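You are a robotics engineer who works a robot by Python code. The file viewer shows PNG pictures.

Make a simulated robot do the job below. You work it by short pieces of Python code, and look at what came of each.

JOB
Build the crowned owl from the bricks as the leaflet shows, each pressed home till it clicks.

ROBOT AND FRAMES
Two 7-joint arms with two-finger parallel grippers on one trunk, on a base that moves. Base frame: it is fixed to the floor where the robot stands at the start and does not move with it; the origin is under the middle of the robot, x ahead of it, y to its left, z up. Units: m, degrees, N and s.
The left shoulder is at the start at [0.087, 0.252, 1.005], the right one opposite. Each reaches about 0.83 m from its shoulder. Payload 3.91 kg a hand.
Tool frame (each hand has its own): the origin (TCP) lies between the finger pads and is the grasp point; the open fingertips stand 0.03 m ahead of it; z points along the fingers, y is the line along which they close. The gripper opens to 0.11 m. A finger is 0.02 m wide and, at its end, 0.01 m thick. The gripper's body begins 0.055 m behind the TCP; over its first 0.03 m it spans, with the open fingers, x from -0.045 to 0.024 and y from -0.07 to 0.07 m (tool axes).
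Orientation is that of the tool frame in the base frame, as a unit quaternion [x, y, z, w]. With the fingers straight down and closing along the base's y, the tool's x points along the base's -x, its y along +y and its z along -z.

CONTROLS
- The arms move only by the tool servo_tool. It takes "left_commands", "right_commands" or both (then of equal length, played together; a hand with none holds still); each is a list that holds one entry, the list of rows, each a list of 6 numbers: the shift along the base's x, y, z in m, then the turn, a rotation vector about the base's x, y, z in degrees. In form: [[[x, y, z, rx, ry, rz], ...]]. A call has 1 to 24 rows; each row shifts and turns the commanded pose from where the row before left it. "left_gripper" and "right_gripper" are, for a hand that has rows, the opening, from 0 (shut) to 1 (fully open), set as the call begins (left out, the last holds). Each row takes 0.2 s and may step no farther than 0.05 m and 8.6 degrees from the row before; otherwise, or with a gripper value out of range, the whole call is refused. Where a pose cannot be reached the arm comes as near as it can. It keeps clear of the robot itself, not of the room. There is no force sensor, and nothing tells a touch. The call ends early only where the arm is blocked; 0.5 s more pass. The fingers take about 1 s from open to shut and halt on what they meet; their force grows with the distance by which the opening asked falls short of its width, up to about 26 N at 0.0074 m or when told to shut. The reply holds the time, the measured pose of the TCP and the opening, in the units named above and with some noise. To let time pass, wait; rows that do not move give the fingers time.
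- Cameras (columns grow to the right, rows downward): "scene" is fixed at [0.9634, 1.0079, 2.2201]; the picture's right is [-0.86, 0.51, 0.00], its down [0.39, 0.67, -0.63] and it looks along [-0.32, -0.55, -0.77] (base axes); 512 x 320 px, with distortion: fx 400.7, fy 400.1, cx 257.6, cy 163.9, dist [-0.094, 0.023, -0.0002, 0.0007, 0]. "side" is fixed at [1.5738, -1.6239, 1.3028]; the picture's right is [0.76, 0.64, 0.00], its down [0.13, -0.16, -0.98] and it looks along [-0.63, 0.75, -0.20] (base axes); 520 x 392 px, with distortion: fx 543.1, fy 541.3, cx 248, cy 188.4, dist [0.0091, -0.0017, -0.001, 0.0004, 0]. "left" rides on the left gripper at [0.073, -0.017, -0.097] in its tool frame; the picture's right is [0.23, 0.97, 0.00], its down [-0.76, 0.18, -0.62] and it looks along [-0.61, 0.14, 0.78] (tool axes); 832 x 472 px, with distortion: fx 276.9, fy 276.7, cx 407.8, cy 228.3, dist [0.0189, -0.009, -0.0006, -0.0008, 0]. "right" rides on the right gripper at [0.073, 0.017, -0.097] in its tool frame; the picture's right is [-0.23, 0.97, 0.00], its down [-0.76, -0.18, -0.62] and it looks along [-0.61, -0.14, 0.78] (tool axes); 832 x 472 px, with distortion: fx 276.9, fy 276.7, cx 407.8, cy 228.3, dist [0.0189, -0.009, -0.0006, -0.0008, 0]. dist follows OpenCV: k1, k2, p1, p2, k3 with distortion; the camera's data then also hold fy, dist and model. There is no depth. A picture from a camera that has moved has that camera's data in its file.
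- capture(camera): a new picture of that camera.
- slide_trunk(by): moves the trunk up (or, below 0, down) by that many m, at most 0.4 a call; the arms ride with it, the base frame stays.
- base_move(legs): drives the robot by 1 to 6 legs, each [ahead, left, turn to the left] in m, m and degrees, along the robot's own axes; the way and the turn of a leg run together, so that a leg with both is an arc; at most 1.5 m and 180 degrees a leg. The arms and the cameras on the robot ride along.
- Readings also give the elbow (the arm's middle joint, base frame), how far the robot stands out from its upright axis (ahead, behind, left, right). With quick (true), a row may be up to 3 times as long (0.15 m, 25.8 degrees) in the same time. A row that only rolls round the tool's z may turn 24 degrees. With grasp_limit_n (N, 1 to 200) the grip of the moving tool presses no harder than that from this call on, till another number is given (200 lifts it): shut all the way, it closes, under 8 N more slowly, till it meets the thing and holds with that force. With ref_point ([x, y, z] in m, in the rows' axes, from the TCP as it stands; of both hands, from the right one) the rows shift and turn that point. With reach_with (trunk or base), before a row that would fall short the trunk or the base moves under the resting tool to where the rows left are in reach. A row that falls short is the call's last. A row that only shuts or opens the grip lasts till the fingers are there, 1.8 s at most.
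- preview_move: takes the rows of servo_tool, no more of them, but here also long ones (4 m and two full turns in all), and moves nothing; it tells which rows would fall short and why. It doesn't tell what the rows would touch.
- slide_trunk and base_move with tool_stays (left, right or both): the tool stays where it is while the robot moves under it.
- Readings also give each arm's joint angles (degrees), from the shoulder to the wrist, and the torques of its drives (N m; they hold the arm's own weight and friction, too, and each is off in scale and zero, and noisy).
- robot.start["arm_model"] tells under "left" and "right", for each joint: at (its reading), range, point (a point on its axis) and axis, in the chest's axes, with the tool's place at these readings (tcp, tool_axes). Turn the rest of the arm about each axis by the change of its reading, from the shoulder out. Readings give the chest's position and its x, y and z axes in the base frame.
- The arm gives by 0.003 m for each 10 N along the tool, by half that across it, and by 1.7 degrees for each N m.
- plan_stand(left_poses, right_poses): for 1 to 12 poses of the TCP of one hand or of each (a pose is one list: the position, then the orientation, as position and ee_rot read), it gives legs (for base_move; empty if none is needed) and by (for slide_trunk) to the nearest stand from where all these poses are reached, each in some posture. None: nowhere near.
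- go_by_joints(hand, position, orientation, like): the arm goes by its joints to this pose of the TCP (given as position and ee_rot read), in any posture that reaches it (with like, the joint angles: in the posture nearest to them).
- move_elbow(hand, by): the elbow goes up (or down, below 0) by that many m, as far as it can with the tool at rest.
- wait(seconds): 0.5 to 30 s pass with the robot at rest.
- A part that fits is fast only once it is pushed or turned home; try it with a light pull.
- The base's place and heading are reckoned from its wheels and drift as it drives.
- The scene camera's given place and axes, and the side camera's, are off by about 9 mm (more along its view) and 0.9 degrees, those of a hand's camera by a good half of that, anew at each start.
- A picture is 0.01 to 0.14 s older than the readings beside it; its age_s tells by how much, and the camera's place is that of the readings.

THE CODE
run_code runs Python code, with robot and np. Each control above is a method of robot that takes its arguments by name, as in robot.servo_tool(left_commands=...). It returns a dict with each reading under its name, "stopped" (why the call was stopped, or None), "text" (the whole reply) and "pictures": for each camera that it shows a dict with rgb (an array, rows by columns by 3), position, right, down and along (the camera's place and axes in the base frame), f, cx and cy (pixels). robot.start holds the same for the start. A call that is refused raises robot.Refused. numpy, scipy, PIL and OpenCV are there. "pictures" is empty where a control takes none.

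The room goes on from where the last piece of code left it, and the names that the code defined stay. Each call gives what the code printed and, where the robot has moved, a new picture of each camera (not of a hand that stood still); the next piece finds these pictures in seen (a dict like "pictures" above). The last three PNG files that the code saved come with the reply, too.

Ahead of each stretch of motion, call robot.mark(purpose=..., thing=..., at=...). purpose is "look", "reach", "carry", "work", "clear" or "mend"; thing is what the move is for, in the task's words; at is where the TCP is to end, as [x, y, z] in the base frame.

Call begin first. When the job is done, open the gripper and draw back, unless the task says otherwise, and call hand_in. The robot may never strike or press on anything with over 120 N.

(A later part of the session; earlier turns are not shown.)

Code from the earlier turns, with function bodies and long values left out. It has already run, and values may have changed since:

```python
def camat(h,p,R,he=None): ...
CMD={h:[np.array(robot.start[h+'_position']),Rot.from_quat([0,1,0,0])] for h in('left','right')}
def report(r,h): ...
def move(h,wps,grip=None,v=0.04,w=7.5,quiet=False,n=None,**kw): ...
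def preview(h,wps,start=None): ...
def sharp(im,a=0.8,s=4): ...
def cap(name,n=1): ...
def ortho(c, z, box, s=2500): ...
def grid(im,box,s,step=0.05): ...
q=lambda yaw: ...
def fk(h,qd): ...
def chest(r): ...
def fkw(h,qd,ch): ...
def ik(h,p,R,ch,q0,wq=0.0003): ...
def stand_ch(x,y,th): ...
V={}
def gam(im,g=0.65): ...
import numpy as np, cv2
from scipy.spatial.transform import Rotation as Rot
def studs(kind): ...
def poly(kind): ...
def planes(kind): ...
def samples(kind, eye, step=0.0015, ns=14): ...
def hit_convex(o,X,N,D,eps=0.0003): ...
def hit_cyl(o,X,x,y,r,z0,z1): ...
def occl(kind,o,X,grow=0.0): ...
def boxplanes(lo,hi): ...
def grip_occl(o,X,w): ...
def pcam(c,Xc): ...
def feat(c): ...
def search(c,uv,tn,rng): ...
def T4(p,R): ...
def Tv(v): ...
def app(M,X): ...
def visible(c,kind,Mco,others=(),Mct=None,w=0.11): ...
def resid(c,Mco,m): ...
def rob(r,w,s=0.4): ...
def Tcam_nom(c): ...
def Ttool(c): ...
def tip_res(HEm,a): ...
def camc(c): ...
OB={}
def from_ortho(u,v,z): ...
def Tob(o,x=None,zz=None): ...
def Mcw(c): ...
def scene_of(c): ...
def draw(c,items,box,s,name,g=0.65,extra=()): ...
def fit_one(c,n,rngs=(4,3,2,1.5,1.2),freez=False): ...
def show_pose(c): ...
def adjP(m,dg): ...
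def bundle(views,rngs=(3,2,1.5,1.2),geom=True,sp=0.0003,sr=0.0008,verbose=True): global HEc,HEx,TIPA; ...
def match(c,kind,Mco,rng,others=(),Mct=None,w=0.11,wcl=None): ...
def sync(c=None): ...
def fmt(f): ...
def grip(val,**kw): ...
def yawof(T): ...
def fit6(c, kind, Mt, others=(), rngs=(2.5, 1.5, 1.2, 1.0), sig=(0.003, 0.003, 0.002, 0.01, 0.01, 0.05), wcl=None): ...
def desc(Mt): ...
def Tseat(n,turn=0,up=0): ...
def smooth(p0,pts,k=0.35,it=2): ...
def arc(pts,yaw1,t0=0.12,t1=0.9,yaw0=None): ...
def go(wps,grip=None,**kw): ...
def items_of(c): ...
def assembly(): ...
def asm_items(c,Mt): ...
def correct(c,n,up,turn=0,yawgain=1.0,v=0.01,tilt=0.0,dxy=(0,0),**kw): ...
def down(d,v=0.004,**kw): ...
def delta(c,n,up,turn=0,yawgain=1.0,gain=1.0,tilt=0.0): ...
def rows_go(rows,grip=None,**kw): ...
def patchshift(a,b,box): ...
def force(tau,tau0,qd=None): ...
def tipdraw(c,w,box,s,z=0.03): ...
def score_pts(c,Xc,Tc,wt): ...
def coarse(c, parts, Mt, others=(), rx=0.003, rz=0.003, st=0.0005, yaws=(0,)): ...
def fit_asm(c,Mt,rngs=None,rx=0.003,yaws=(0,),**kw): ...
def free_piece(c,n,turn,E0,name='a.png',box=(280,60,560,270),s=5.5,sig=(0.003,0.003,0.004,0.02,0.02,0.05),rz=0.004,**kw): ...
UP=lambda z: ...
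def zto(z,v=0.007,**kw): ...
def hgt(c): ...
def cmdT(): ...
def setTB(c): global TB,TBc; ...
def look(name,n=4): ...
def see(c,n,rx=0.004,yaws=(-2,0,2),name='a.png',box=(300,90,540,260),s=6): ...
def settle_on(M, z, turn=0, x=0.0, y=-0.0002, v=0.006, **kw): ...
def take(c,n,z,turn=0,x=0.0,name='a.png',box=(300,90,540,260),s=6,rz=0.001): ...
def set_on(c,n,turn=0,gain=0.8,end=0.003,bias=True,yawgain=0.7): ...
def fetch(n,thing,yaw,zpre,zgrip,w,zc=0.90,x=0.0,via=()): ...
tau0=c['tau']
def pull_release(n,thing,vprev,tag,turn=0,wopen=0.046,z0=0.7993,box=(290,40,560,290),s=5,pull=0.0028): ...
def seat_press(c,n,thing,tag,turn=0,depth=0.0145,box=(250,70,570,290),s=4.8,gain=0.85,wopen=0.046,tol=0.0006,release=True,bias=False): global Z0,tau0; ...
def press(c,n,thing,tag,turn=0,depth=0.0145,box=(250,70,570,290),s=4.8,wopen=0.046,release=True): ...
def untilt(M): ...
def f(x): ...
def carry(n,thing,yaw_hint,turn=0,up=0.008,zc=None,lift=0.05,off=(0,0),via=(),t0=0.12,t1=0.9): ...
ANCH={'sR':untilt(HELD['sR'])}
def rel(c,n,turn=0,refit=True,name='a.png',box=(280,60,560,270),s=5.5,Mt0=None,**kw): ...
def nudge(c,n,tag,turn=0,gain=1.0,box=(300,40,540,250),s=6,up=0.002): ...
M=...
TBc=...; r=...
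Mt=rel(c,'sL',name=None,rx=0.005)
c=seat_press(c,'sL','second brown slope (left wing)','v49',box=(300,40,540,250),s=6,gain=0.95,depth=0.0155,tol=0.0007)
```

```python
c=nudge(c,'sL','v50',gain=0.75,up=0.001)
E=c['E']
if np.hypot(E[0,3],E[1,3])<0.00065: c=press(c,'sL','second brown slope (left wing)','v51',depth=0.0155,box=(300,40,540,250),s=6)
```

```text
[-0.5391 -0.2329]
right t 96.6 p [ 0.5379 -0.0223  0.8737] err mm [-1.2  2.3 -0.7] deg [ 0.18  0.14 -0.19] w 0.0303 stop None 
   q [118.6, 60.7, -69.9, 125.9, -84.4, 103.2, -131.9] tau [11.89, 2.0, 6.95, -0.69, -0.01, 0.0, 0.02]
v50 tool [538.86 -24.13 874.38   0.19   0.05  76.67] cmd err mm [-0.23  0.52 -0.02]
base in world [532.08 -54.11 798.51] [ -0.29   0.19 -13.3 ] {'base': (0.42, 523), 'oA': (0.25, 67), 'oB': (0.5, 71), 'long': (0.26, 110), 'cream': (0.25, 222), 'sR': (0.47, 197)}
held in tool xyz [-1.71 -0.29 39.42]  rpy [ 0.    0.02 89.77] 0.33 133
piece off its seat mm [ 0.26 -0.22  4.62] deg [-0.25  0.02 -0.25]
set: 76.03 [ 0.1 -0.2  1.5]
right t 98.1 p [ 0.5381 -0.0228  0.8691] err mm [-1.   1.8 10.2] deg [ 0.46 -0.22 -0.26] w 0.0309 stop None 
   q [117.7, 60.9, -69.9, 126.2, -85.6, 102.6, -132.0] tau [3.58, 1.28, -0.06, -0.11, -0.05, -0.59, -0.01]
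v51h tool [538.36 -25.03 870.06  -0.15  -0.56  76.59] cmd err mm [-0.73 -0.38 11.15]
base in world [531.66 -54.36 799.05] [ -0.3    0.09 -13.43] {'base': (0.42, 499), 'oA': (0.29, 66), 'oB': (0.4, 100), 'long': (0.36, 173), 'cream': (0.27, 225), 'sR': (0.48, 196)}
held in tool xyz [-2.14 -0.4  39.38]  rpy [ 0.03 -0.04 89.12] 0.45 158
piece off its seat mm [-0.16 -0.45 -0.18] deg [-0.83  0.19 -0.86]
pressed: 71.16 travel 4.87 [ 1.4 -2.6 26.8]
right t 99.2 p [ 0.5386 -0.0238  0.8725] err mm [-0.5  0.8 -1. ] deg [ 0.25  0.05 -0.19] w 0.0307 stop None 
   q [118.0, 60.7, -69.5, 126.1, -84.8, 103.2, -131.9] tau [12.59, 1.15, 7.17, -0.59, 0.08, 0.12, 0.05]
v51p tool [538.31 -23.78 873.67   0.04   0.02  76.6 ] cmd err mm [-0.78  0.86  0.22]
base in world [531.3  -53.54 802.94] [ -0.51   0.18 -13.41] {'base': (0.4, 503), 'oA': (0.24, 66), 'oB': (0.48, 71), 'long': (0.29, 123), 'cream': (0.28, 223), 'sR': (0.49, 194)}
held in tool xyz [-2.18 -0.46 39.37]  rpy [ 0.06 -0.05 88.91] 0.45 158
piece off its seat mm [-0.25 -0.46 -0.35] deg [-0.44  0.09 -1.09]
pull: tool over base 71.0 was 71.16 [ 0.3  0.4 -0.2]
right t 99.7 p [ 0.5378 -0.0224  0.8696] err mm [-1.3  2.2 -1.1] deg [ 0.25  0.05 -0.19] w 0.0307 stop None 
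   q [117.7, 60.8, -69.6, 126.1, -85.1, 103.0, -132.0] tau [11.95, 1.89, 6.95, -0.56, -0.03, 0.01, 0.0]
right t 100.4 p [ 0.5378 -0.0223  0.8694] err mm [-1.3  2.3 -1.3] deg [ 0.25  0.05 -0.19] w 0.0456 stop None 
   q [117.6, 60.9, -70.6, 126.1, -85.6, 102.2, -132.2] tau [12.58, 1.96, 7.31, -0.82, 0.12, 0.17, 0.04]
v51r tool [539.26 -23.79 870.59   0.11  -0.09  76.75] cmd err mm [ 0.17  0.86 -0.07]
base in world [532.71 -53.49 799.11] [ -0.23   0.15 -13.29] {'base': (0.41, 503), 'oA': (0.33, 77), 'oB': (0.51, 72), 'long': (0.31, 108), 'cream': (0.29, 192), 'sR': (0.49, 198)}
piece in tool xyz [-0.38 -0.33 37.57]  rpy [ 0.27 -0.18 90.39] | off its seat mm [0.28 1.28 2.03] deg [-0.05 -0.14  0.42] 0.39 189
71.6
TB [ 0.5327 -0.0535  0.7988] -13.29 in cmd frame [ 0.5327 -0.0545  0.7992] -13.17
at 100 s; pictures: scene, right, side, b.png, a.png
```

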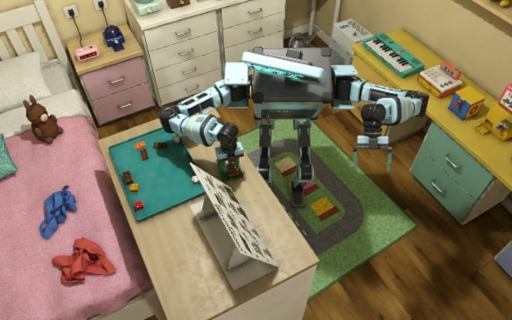

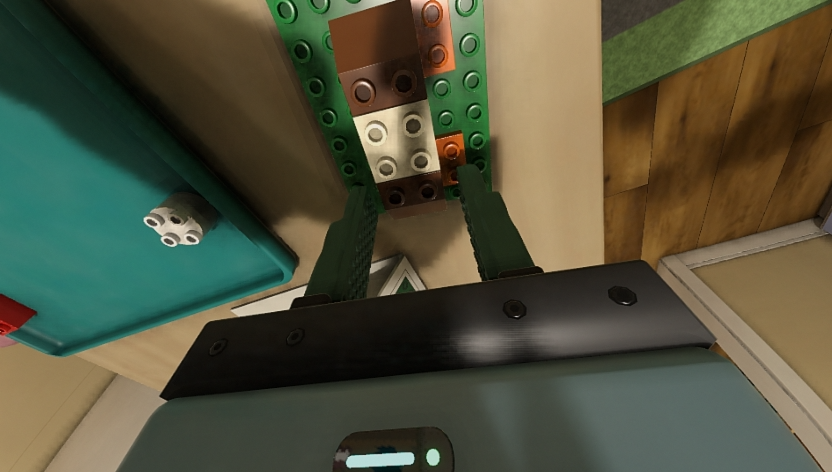

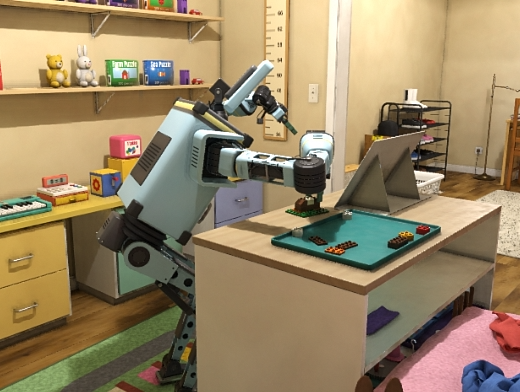

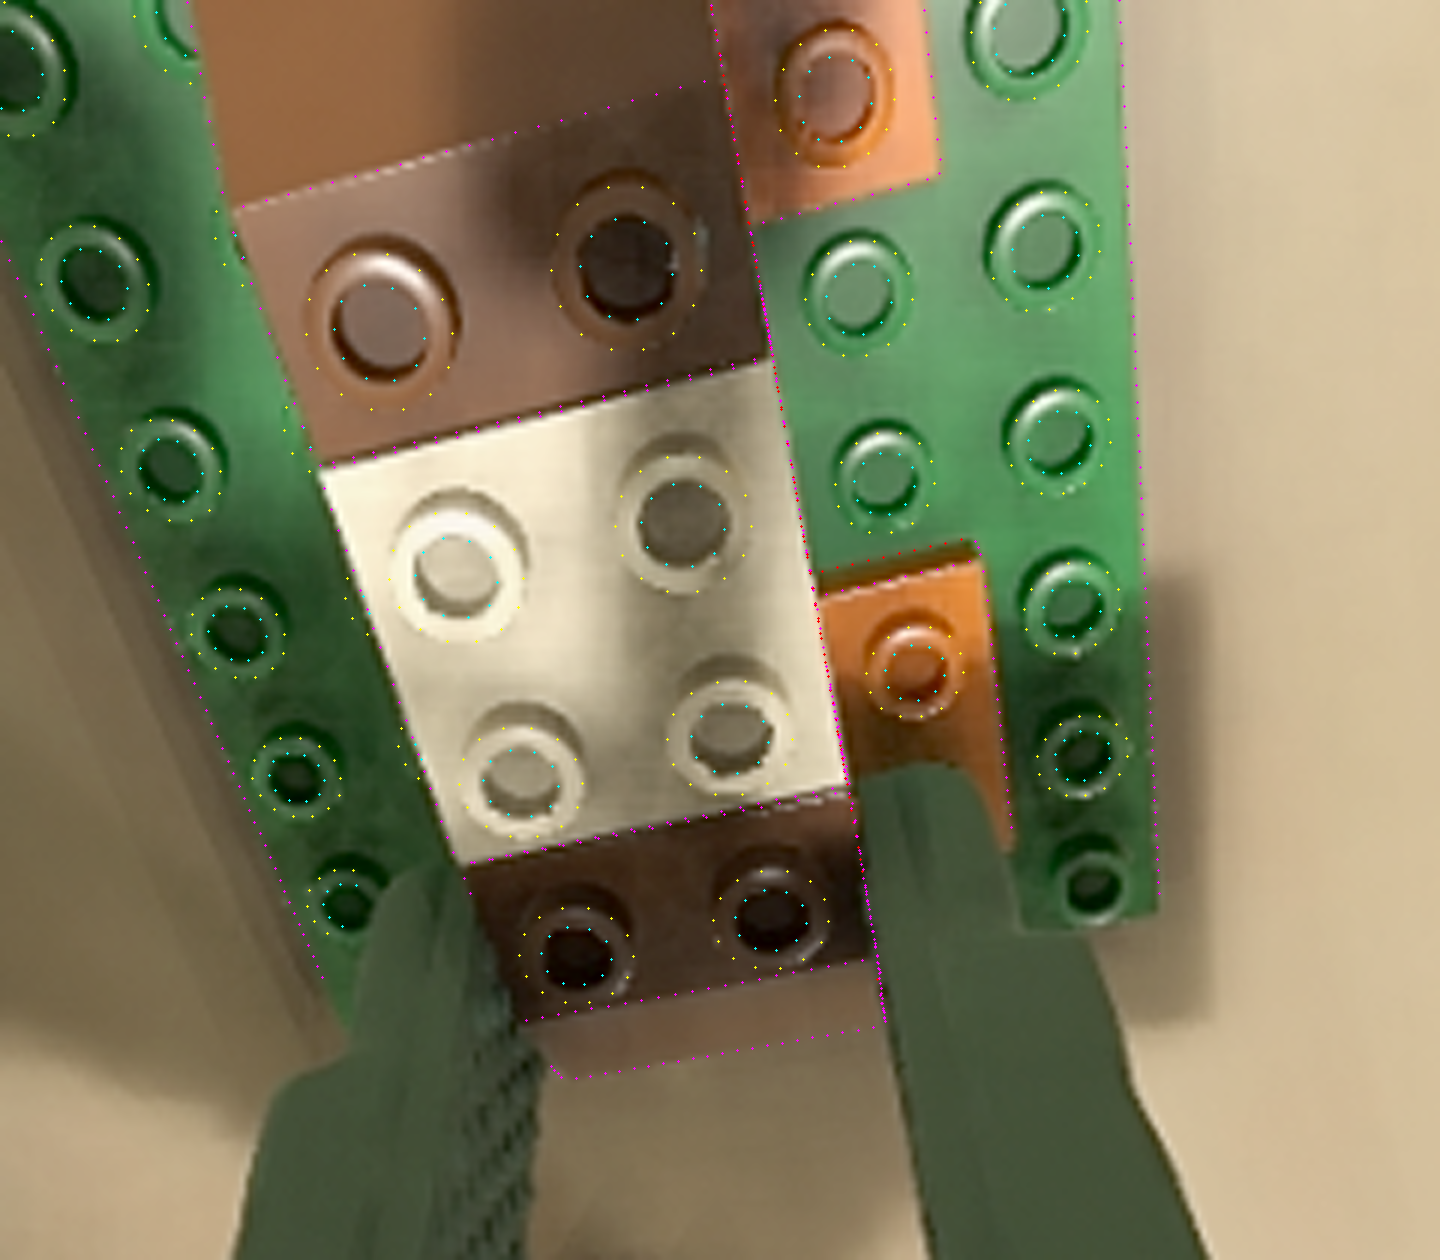

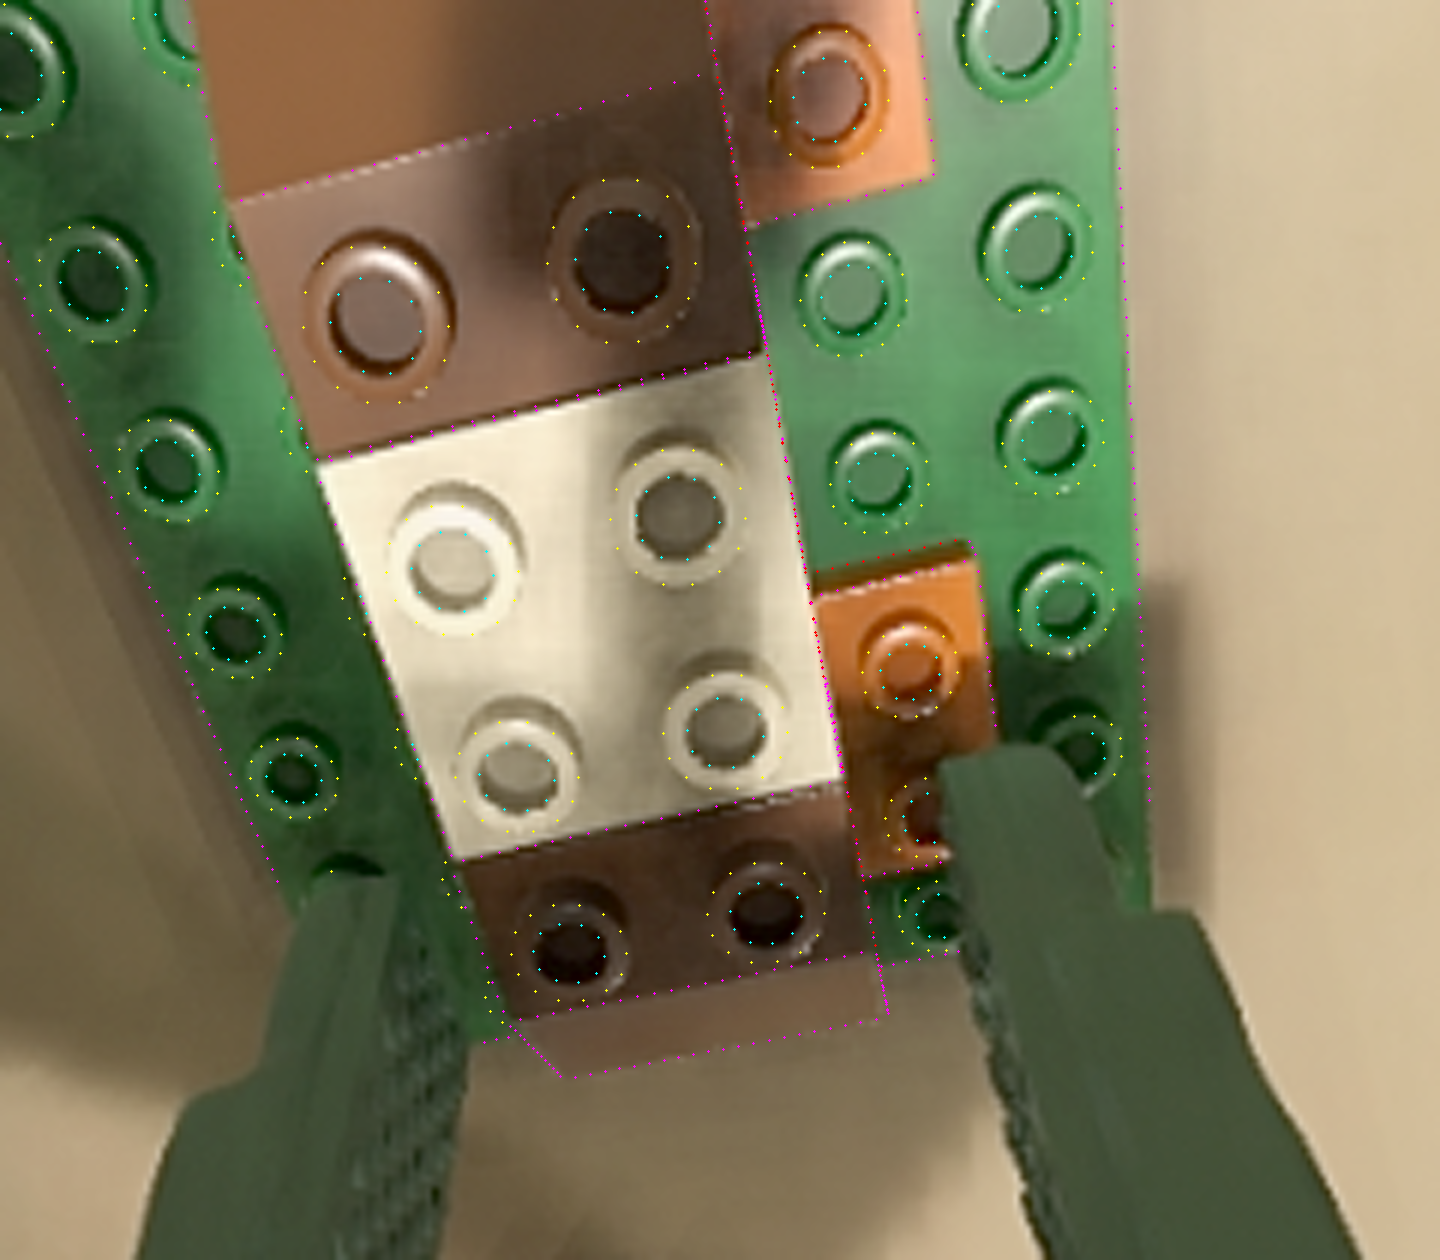

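```python
c=V['v36']; 
for n in('oC','pB'): see(c,n,rx=0.005,name=None)
c=V['v40']
for n in('pA','w2'): see(c,n,rx=0.005,name=None,yaws=(-4,-2,0,2,4))
OB['oC']['x'][:2]+=[0.002,-0.003]
r=fetch('oC','third orange 2x3 plate (beak)',np.degrees(OB['oC']['x'][2])-90,0.851,0.838,0.066,zc=0.925)
if r:
    print(r['right_elbow'])
    c=look('v52'); M=see(c,'oC',rx=0.006,box=(260,70,560,290),s=5)
```

```text
oC in tool xyz [ 39.91 -58.92  47.87]  rpy [ 0.32 -0.05 25.73] 0.23 279 | world [ 835.2 -389.4  805.8] 1.87
pB in tool xyz [64.2   0.26 48.16]  rpy [ 0.38  0.03 14.51] 0.46 258 | world [ 837.  -325.4  805.2] -9.35
pA in tool xyz [27.86 68.02 56.76]  rpy [ -0.31  -0.05 115.85] 0.34 372 | world [ 750.6 -339.9  804.3] 58.63
w2 in tool xyz [80.27  6.41 56.57]  rpy [-0.15 -0.28 68.28] 0.35 57 | world [ 670.5 -329.2  804.9] 11.06
right t 106.6 p [ 0.8359 -0.3898  0.8483] err mm [-1.3  2.6 -2.7] deg [ 0.    0.   -0.25] w 0.0657 stop None 
   q [117.9, 112.6, -80.6, 90.5, -87.2, 92.5, -53.9] tau [0.74, 3.46, 8.25, -0.38, -0.04, 0.0, 0.07]
[0.5769, -0.5558, 1.0233]
v52 tool [ 835.02 -388.87  849.42    0.     -0.17  -88.34] cmd err mm [-2.22  3.48 -1.58]
oC in tool xyz [ 0.89  0.02 44.81]  rpy [ 0.17 -0.   90.23] 0.23 281 | world [ 835.  -388.1  804.6] 1.9
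at 107 s; pictures: scene, right, side, a.png
```

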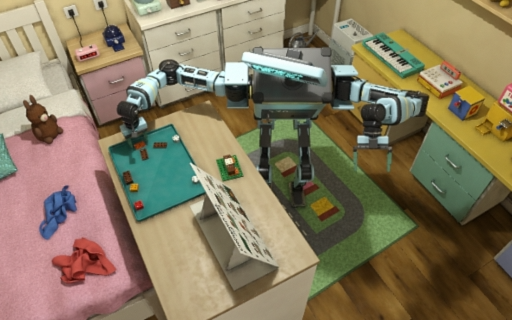

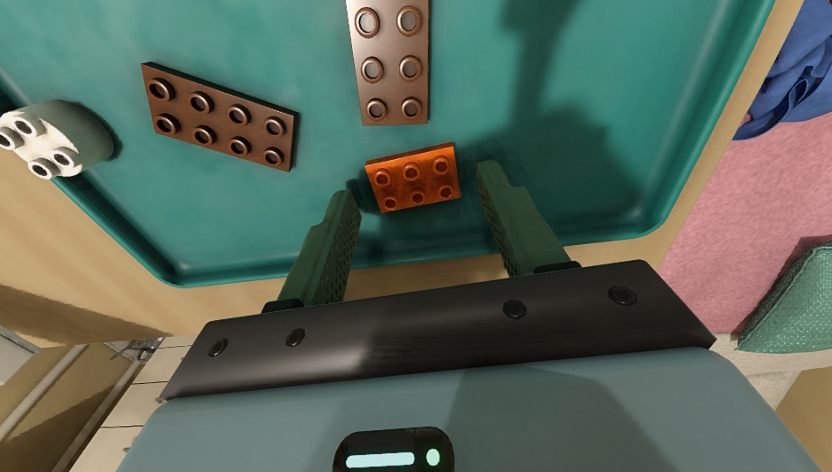

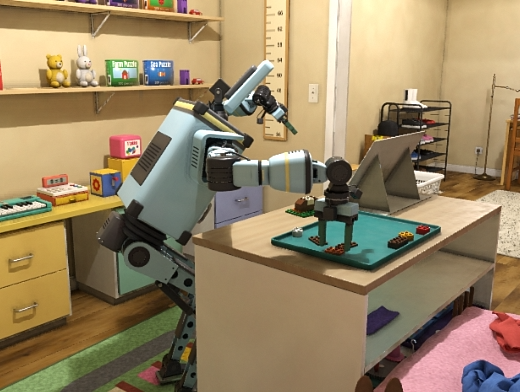

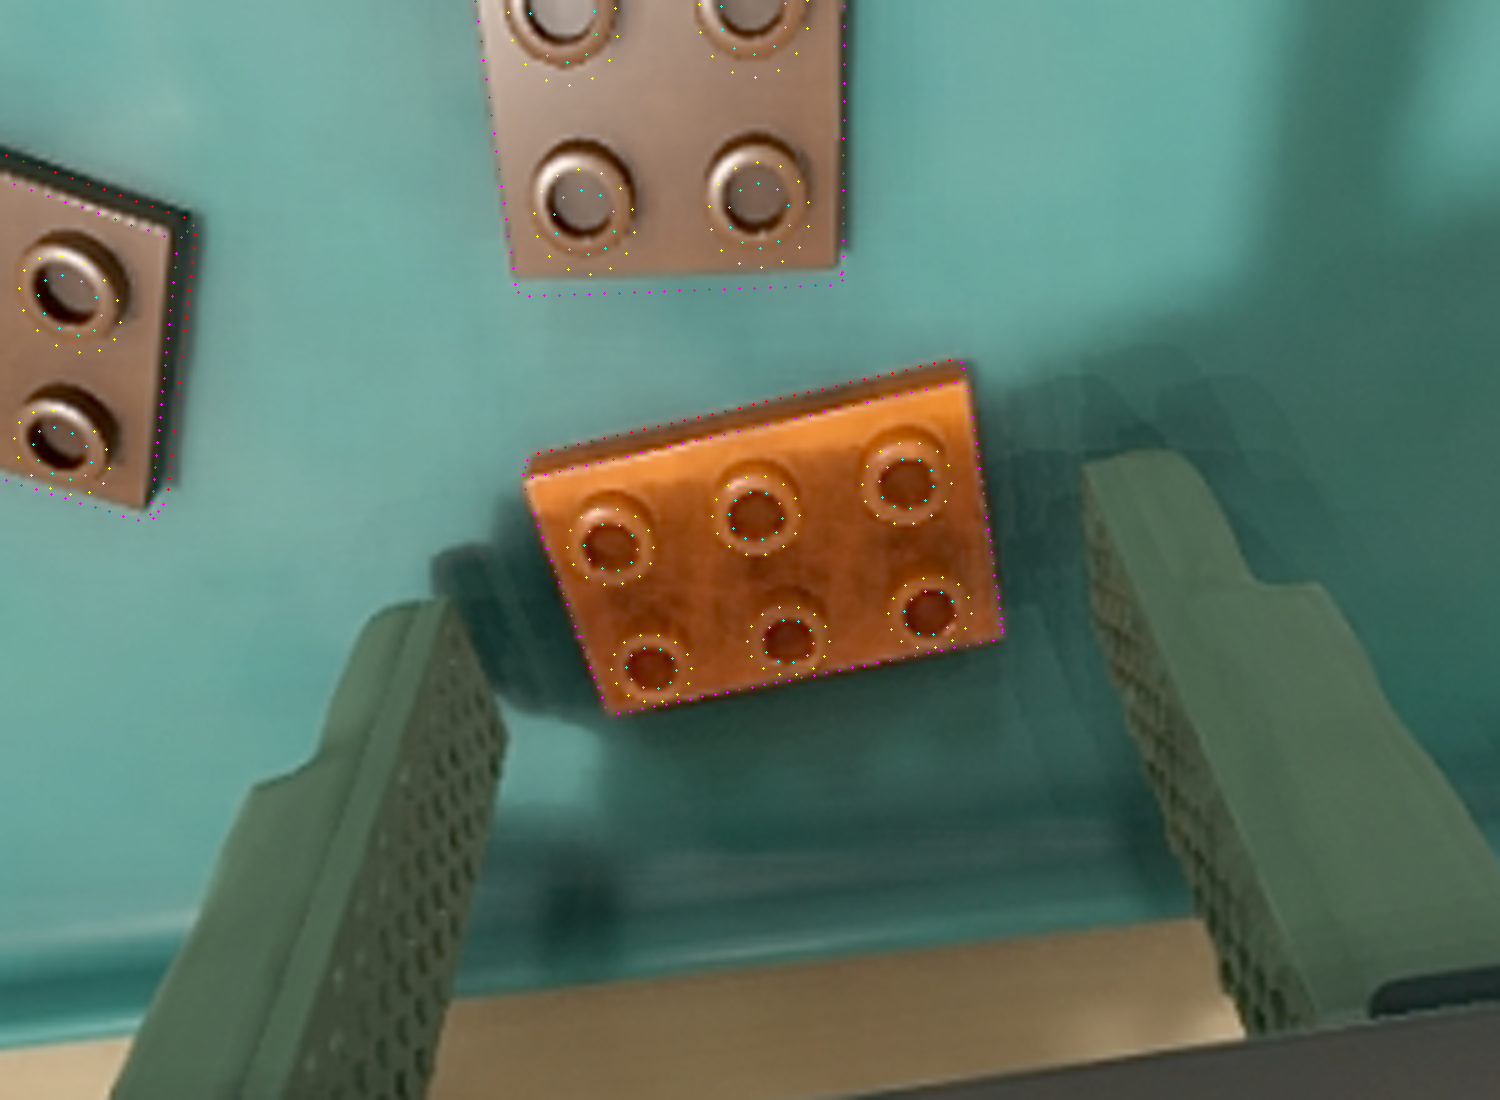

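```python
r=settle_on(M,0.0339,turn=90)
r=grip(0)
c=look('v53'); take(c,'oC',0.0339,turn=90,name='b.png')
def baseguess(x,y,yaw=-13.15):
    global TBc
    TBc=T4([x,y,0.7994],Rot.from_euler('z',yaw,degrees=True).as_matrix())
if 0.045<c['w']<0.049:
    baseguess(0.5316,-0.0562)
    r=carry('oC','third orange 2x3 plate (beak)',-103,up=0.010,lift=0.075,zc=0.925)
    if r:
        print(r['right_elbow'])
        c=look('v54'); Mt=rel(c,'oC',box=(270,0,590,280),s=4.5,rx=0.005); print(hgt(c))
```

```text
step [  0.19   0.9  -10.91] 0.33
right t 107.3 p [ 0.8364 -0.3895  0.839 ] err mm [-1.   2.  -1.1] deg [ 0.   0.  -0.1] w 0.0657 stop None 
   q [117.5, 112.6, -82.1, 90.7, -87.2, 90.5, -54.4] tau [0.59, 3.57, 8.26, -0.61, 0.04, 0.0, -0.05]
right t 108.3 p [ 0.8363 -0.3894  0.8392] err mm [-1.1  2.1 -0.9] deg [ 0.   0.  -0.1] w 0.0468 stop None 
   q [117.5, 112.6, -82.1, 90.7, -87.1, 90.5, -54.4] tau [0.84, 3.21, 8.04, -0.74, 0.01, 0.04, 0.03]
v53 tool [ 835.51 -388.29  840.33    0.04   -0.03  -87.76] cmd err mm [-1.93  3.16  0.24]
held oC in tool xyz [-0.28 -0.26 35.06]  rpy [-0.11  0.03 89.69] 0.28 259
to [ 0.5241 -0.0542  0.8957] -102.84 over 0.925
right t 111.7 p [ 0.5236 -0.0517  0.8945] err mm [-0.5  2.5 -1.2] deg [0.18 0.14 0.02] w 0.0468 stop None 
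   q [118.3, 63.0, -65.1, 131.6, -79.9, 105.8, 51.7] tau [11.09, 1.65, 6.81, -1.16, -0.03, -0.02, -0.04]
[0.6839, -0.2974, 0.9942]
v54 tool [ 522.19  -50.65  895.08   -0.18    0.14 -102.88] cmd err mm [-1.94  3.52 -0.57]
base in world [529.28 -53.45 798.68] [  0.19   0.11 -13.26] {'base': (0.41, 697), 'oA': (0.34, 133), 'long': (0.25, 66), 'cream': (0.38, 28), 'sR': (0.33, 94), 'sL': (0.4, 182)}
held in tool xyz [-0.25 -0.17 35.08]  rpy [ 0.09 -0.03 89.74] 0.41 245
piece off its seat mm [ 0.06  1.13 10.1 ] deg [0.04 0.04 0.12]
96.38
at 112 s; pictures: scene, right, side, b.png, a.png
```

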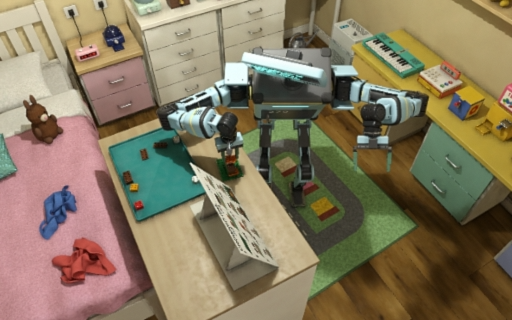

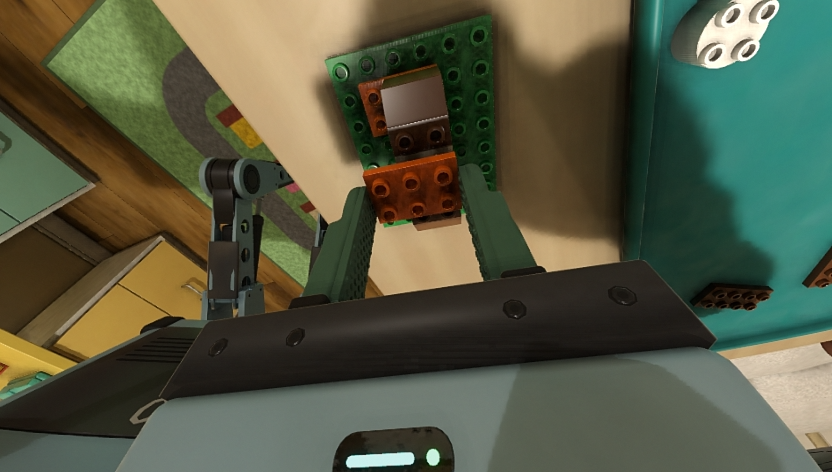

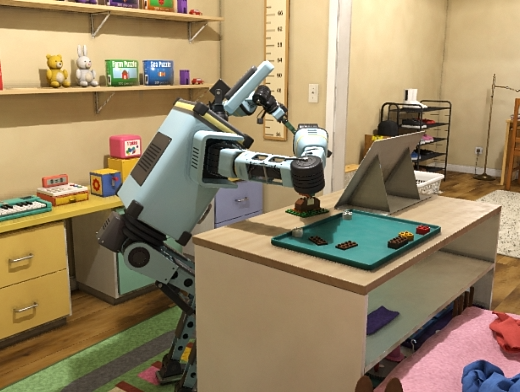

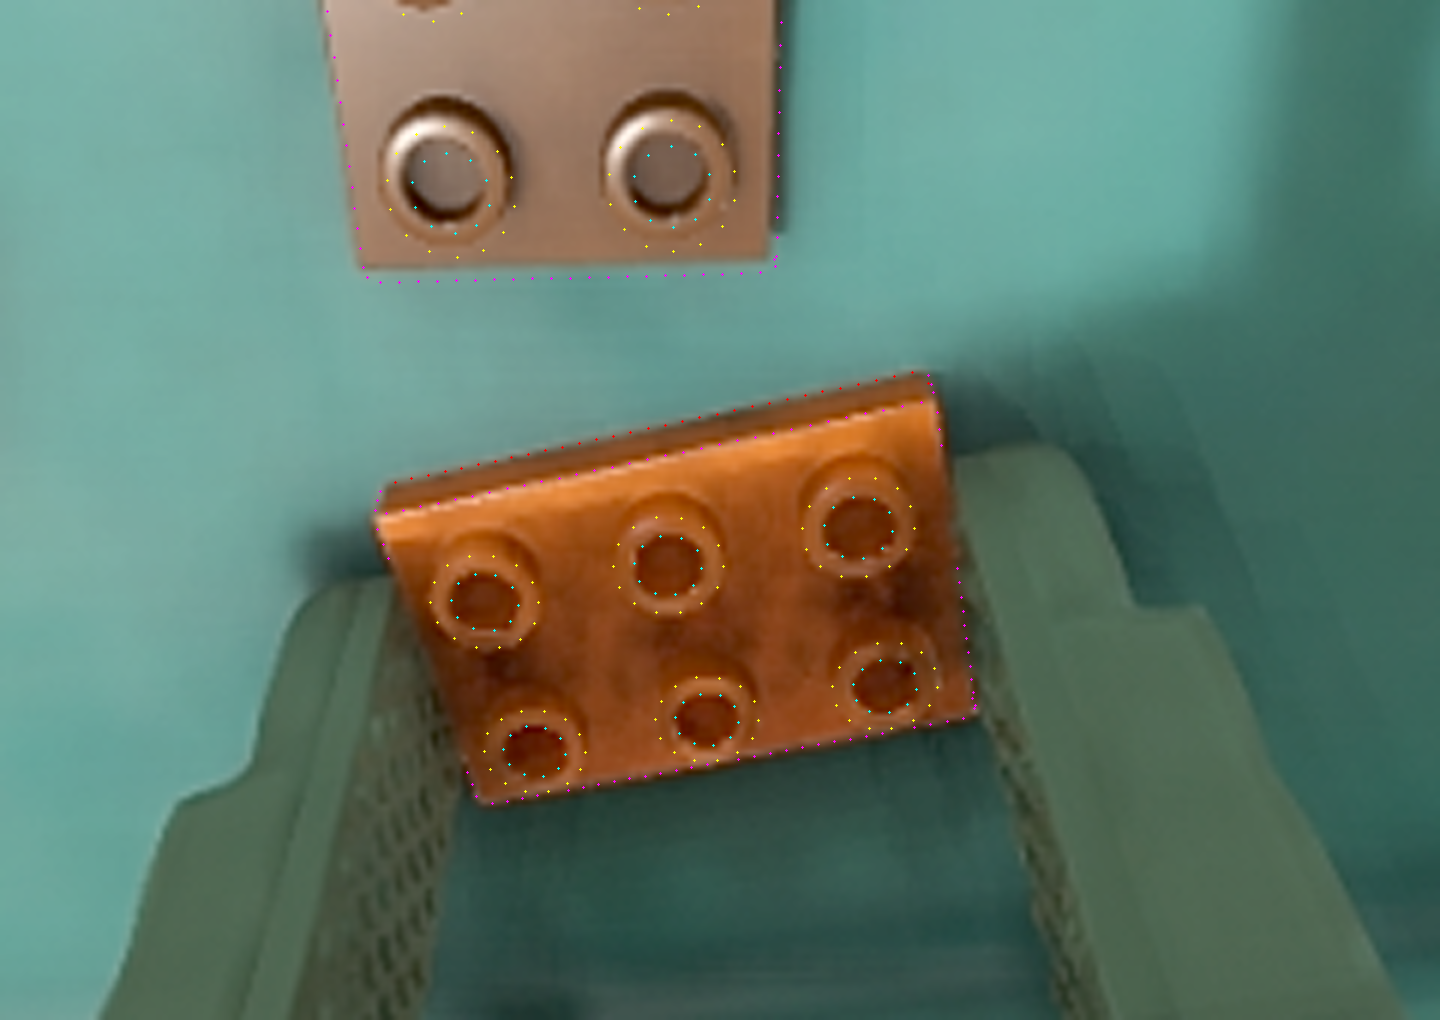

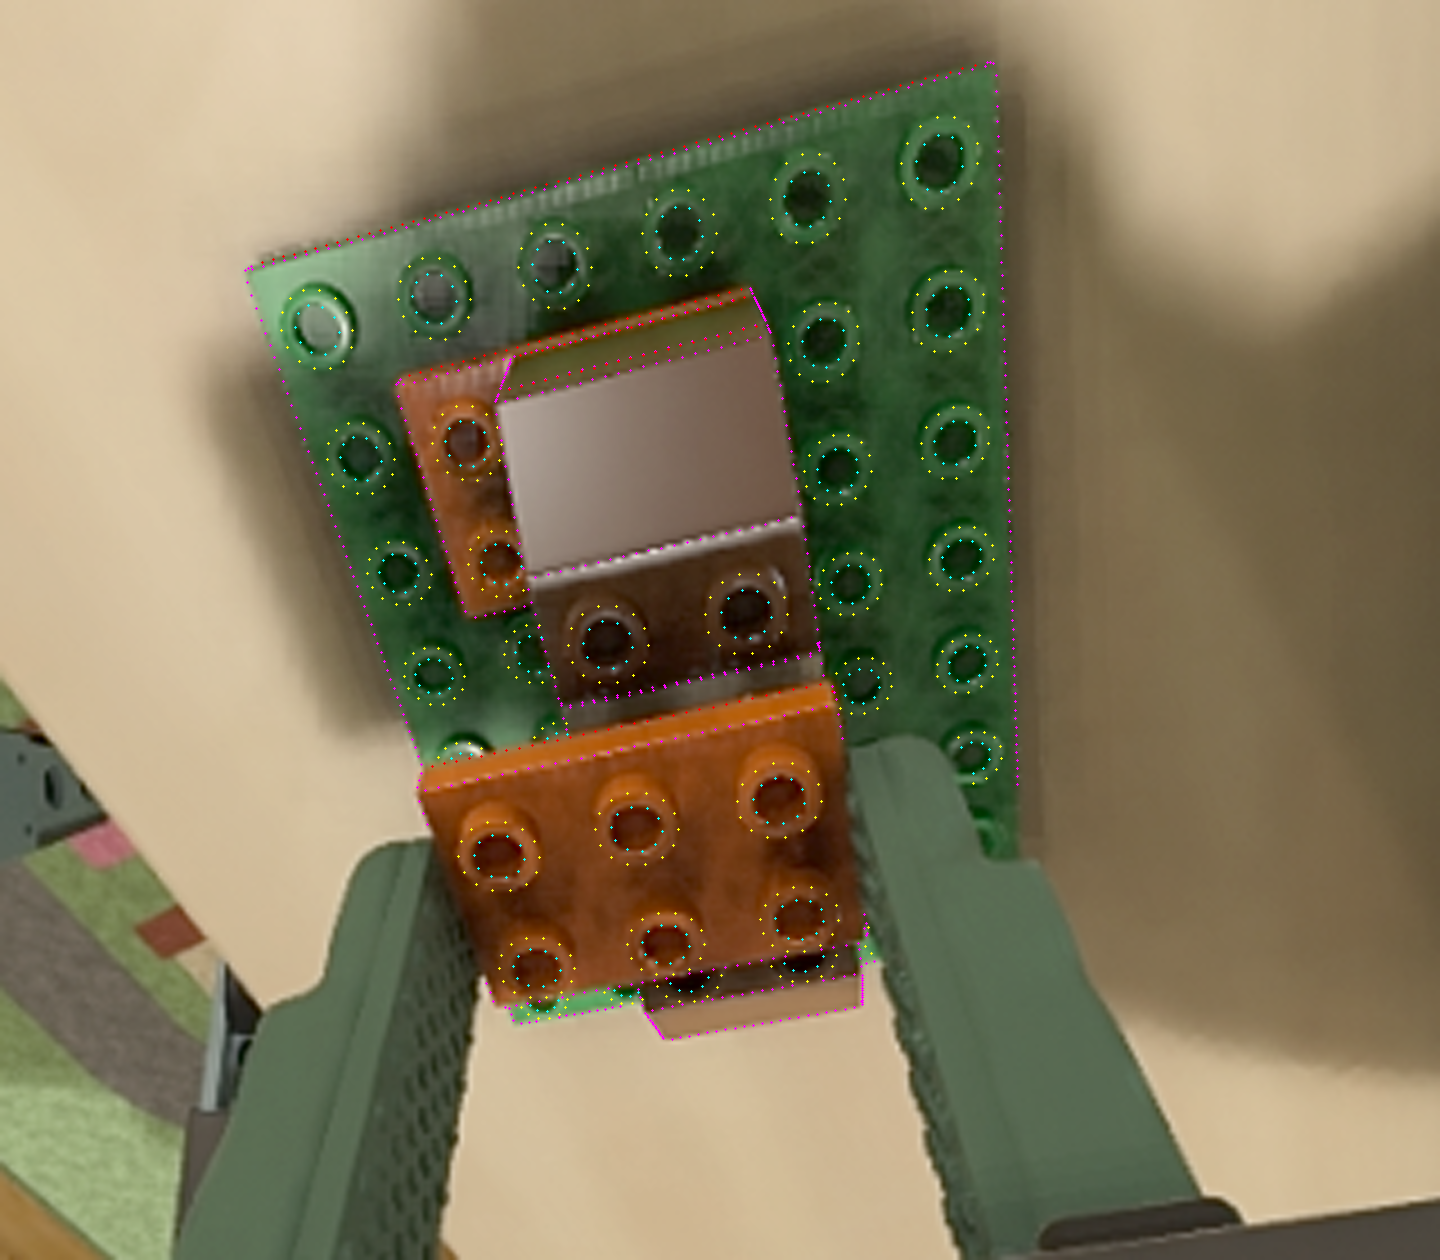

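```python
TB=Ttool(c)@Mt
c=seat_press(c,'oC','third orange 2x3 plate (beak)','v55',box=(300,40,540,250),s=6,gain=0.9,depth=0.015,tol=0.00065,wopen=0.060)
```

```text
shift [-0.29 -0.96 -4.61] [-0.   -0.   -0.08]
right t 112.6 p [ 0.5224 -0.0526  0.8874] err mm [-1.4  2.5 -1.6] deg [0.09 0.07 0.26] w 0.0468 stop None 
   q [117.5, 63.3, -65.4, 132.2, -80.9, 105.2, 51.6] tau [10.88, 2.36, 6.5, -1.22, -0.03, 0.0, -0.01]
v55s tool [ 521.5   -50.97  890.09   -0.17    0.13 -102.87] cmd err mm [-2.33  4.16  1.05]
base in world [529.1  -53.25 799.64] [  0.17   0.17 -13.34] {'base': (0.42, 703), 'oA': (0.28, 137), 'long': (0.25, 66), 'cream': (0.43, 26), 'sR': (0.31, 116), 'sL': (0.42, 183)}
held in tool xyz [-0.14 -0.2  35.07]  rpy [ 0.02 -0.02 89.46] 0.43 248
piece off its seat mm [-0.4   0.57  4.15] deg [-0.03 -0.02 -0.07]
set: 90.43 [-0.3  0.1  0.9]
NOT LINED UP
at 113 s; pictures: scene, right, side, a.png
```

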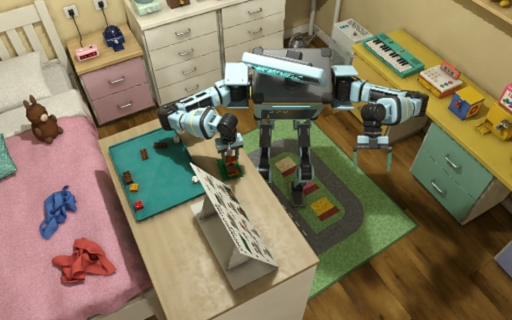

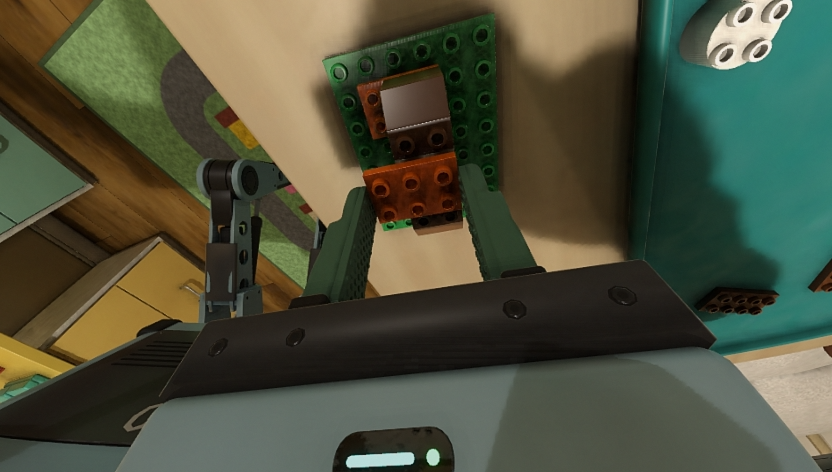

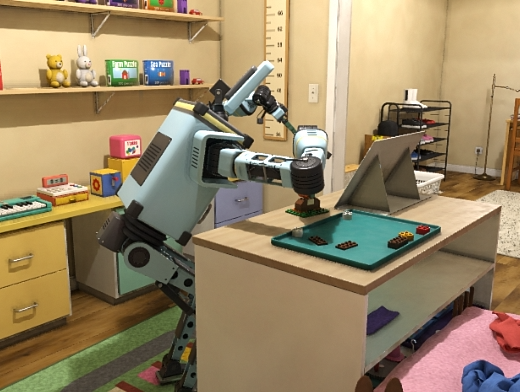

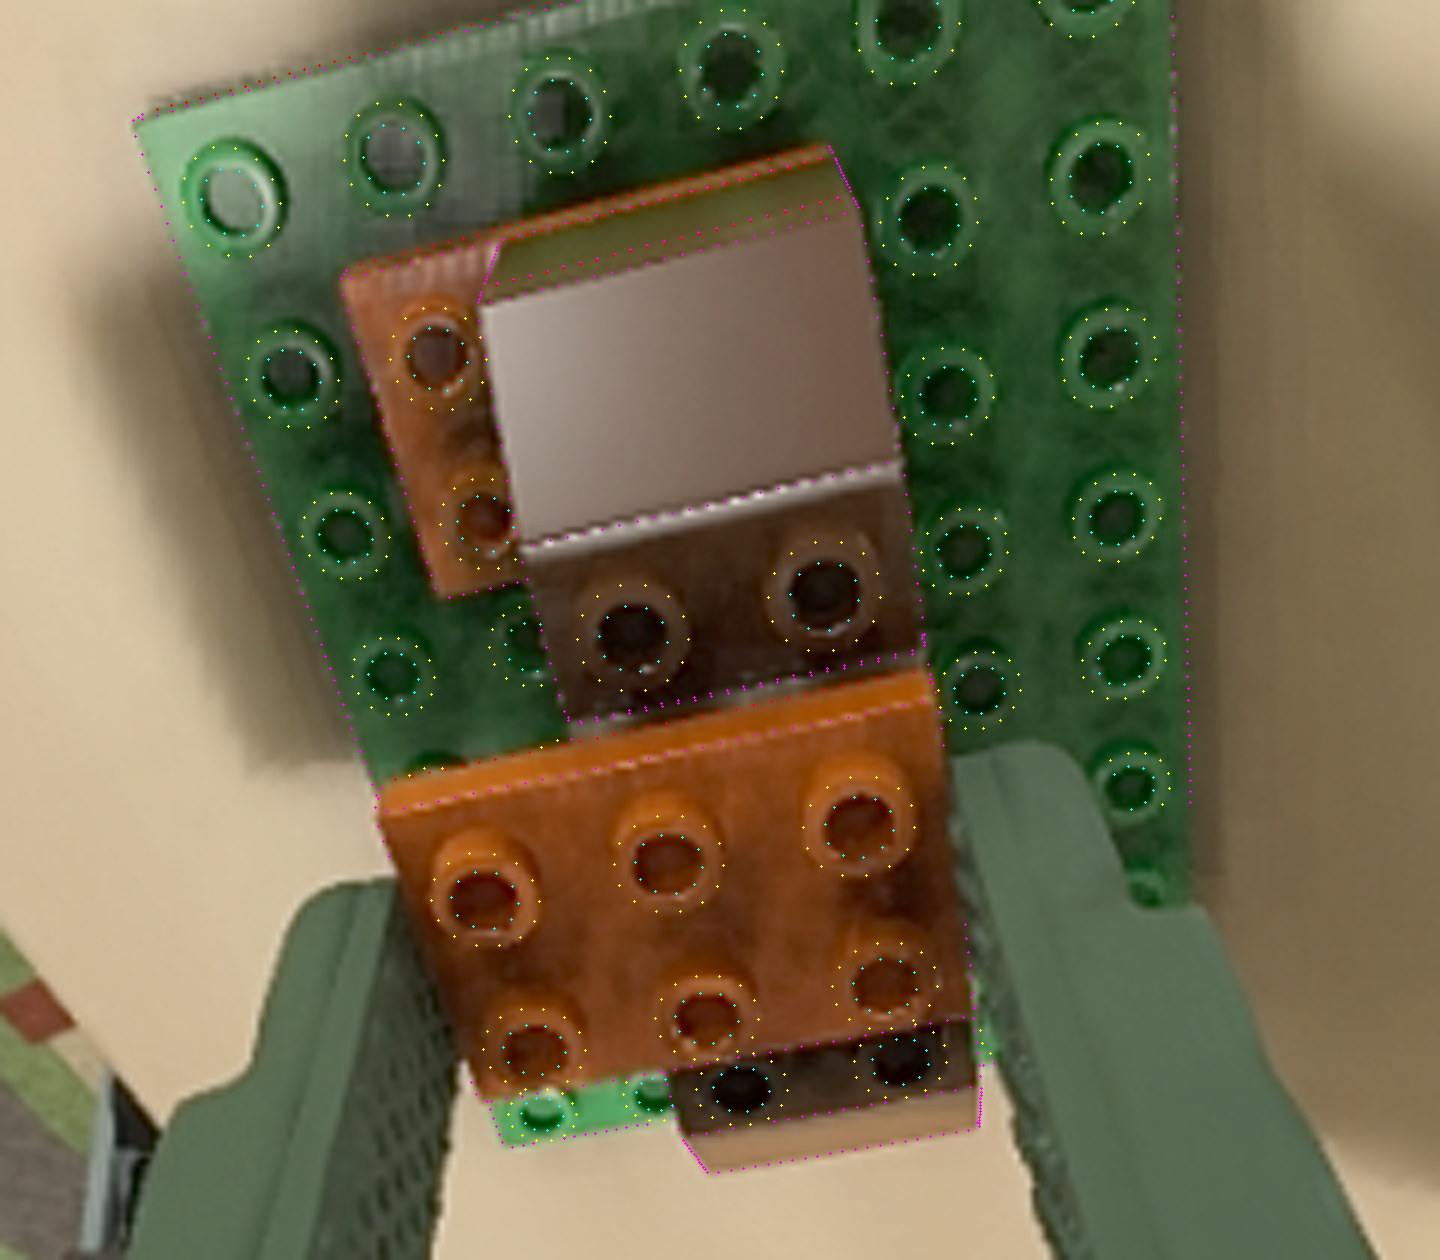

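```python
def press(c,n,thing,tag,turn=0,depth=0.0145,box=(250,70,570,290),s=4.8,wopen=0.046,release=True,shift=0.0):
    robot.mark(purpose='work',thing=thing+': press home and light pull',at=(CMD['right'][0]-[0,0,0.0035]).tolist())
    h0=hgt(c); k=int(np.ceil(depth/0.0035)); rows=[[0,0,-depth/k,0,0,0]]*k
    if shift:
        dp,dR=delta(c,n,0.0,turn); rows=[[dp[0]*shift,dp[1]*shift,0,0,0,0]]+rows
    r=rows_go(rows)
    c=look(tag+'h'); Mt=rel(c,n,turn,box=box,s=s,name='b.png'); print('pressed:',hgt(c),'travel',round(h0-hgt(c),2),force(c['tau'],tau0))
    if c['E'][2,3]>0.0007 or not release: print('stop before the pull'); return c
    return pull_release(n,thing,c,tag,turn,wopen,Z0,box,s)
c=press(c,'oC','third orange 2x3 plate (beak)','v56',depth=0.015,box=(300,40,540,250),s=6,wopen=0.060,shift=0.5)
```

```text
right t 114.0 p [ 0.5224 -0.0527  0.8826] err mm [-1.6  2.7  8.6] deg [ 0.54 -0.31  0.01] w 0.0469 stop None 
   q [116.4, 63.6, -65.6, 132.5, -82.2, 104.5, 51.4] tau [4.45, 0.58, 0.32, -0.39, 0.15, -0.36, 0.04]
v56h tool [ 522.25  -52.54  884.85    0.03    0.51 -102.98] cmd err mm [-1.7   2.91 10.8 ]
base in world [529.84 -54.27 800.25] [  0.13   0.1  -13.33] {'base': (0.41, 703), 'oA': (0.32, 135), 'oB': (0.49, 9), 'long': (0.26, 66), 'cream': (0.78, 17), 'sR': (0.31, 129), 'sL': (0.41, 186)}
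held in tool xyz [-0.91 -0.33 34.92]  rpy [-0.09  0.06 89.95] 0.55 234
piece off its seat mm [-0.18 -0.56 -1.54] deg [ 0.29 -0.06  0.3 ]
pressed: 84.58 travel 5.85 [ 1.4 -1.  23.2]
right t 114.8 p [ 0.5233 -0.0518  0.8857] err mm [-0.7  3.6 -1. ] deg [0.02 0.16 0.01] w 0.0466 stop None 
   q [116.8, 63.3, -65.2, 132.2, -81.3, 105.1, 51.6] tau [11.84, 1.31, 6.66, -1.37, 0.02, 0.1, 0.04]
v56p tool [ 523.22  -51.21  885.66   -0.19   -0.08 -102.85] cmd err mm [-0.74  4.24 -1.  ]
base in world [530.48 -53.33 801.13] [  0.01   0.16 -13.21] {'base': (0.43, 707), 'oA': (0.32, 132), 'long': (0.35, 66), 'cream': (0.61, 31), 'sR': (0.29, 126), 'sL': (0.45, 187)}
held in tool xyz [-0.95 -0.38 34.91]  rpy [-0.09  0.06 89.94] 0.54 237
piece off its seat mm [-0.19 -0.59 -1.6 ] deg [-0.18  0.09  0.3 ]
pull: tool over base 84.51 was 84.58 [-0.3  0.4 -1.2]
right t 115.3 p [ 0.5208 -0.0516  0.8819] err mm [-3.2  3.8 -2. ] deg [0.02 0.16 0.01] w 0.0466 stop None 
   q [116.5, 63.4, -65.3, 132.3, -81.6, 104.9, 51.5] tau [11.15, 2.24, 6.85, -0.91, -0.08, 0.0, -0.03]
right t 115.9 p [ 0.5208 -0.0517  0.8819] err mm [-3.2  3.7 -2. ] deg [0.02 0.16 0.01] w 0.0597 stop None 
   q [116.5, 63.4, -65.3, 132.3, -81.6, 104.9, 51.5] tau [11.21, 1.93, 6.58, -1.17, -0.01, 0.07, 0.03]
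v56r tool [ 521.7   -50.27  882.9    -0.19    0.05 -102.9 ] cmd err mm [-2.25  5.17 -0.95]
base in world [529.13 -52.07 797.69] [  0.17   0.11 -13.24] {'base': (0.41, 776), 'oA': (0.32, 136), 'long': (0.29, 66), 'cream': (0.84, 26), 'sR': (0.32, 120), 'sL': (0.43, 185)}
piece in tool xyz [-0.13 -0.24 33.97]  rpy [-0.41 -0.04 89.69] | off its seat mm [-0.09  0.09  0.03] deg [-0.53  0.05  0.02] 0.37 279
85.19
TB [ 0.5291 -0.0521  0.7988] -13.24 in cmd frame [ 0.5316 -0.0574  0.7987] -13.26
at 116 s; pictures: scene, right, side, b.png, a.png
```

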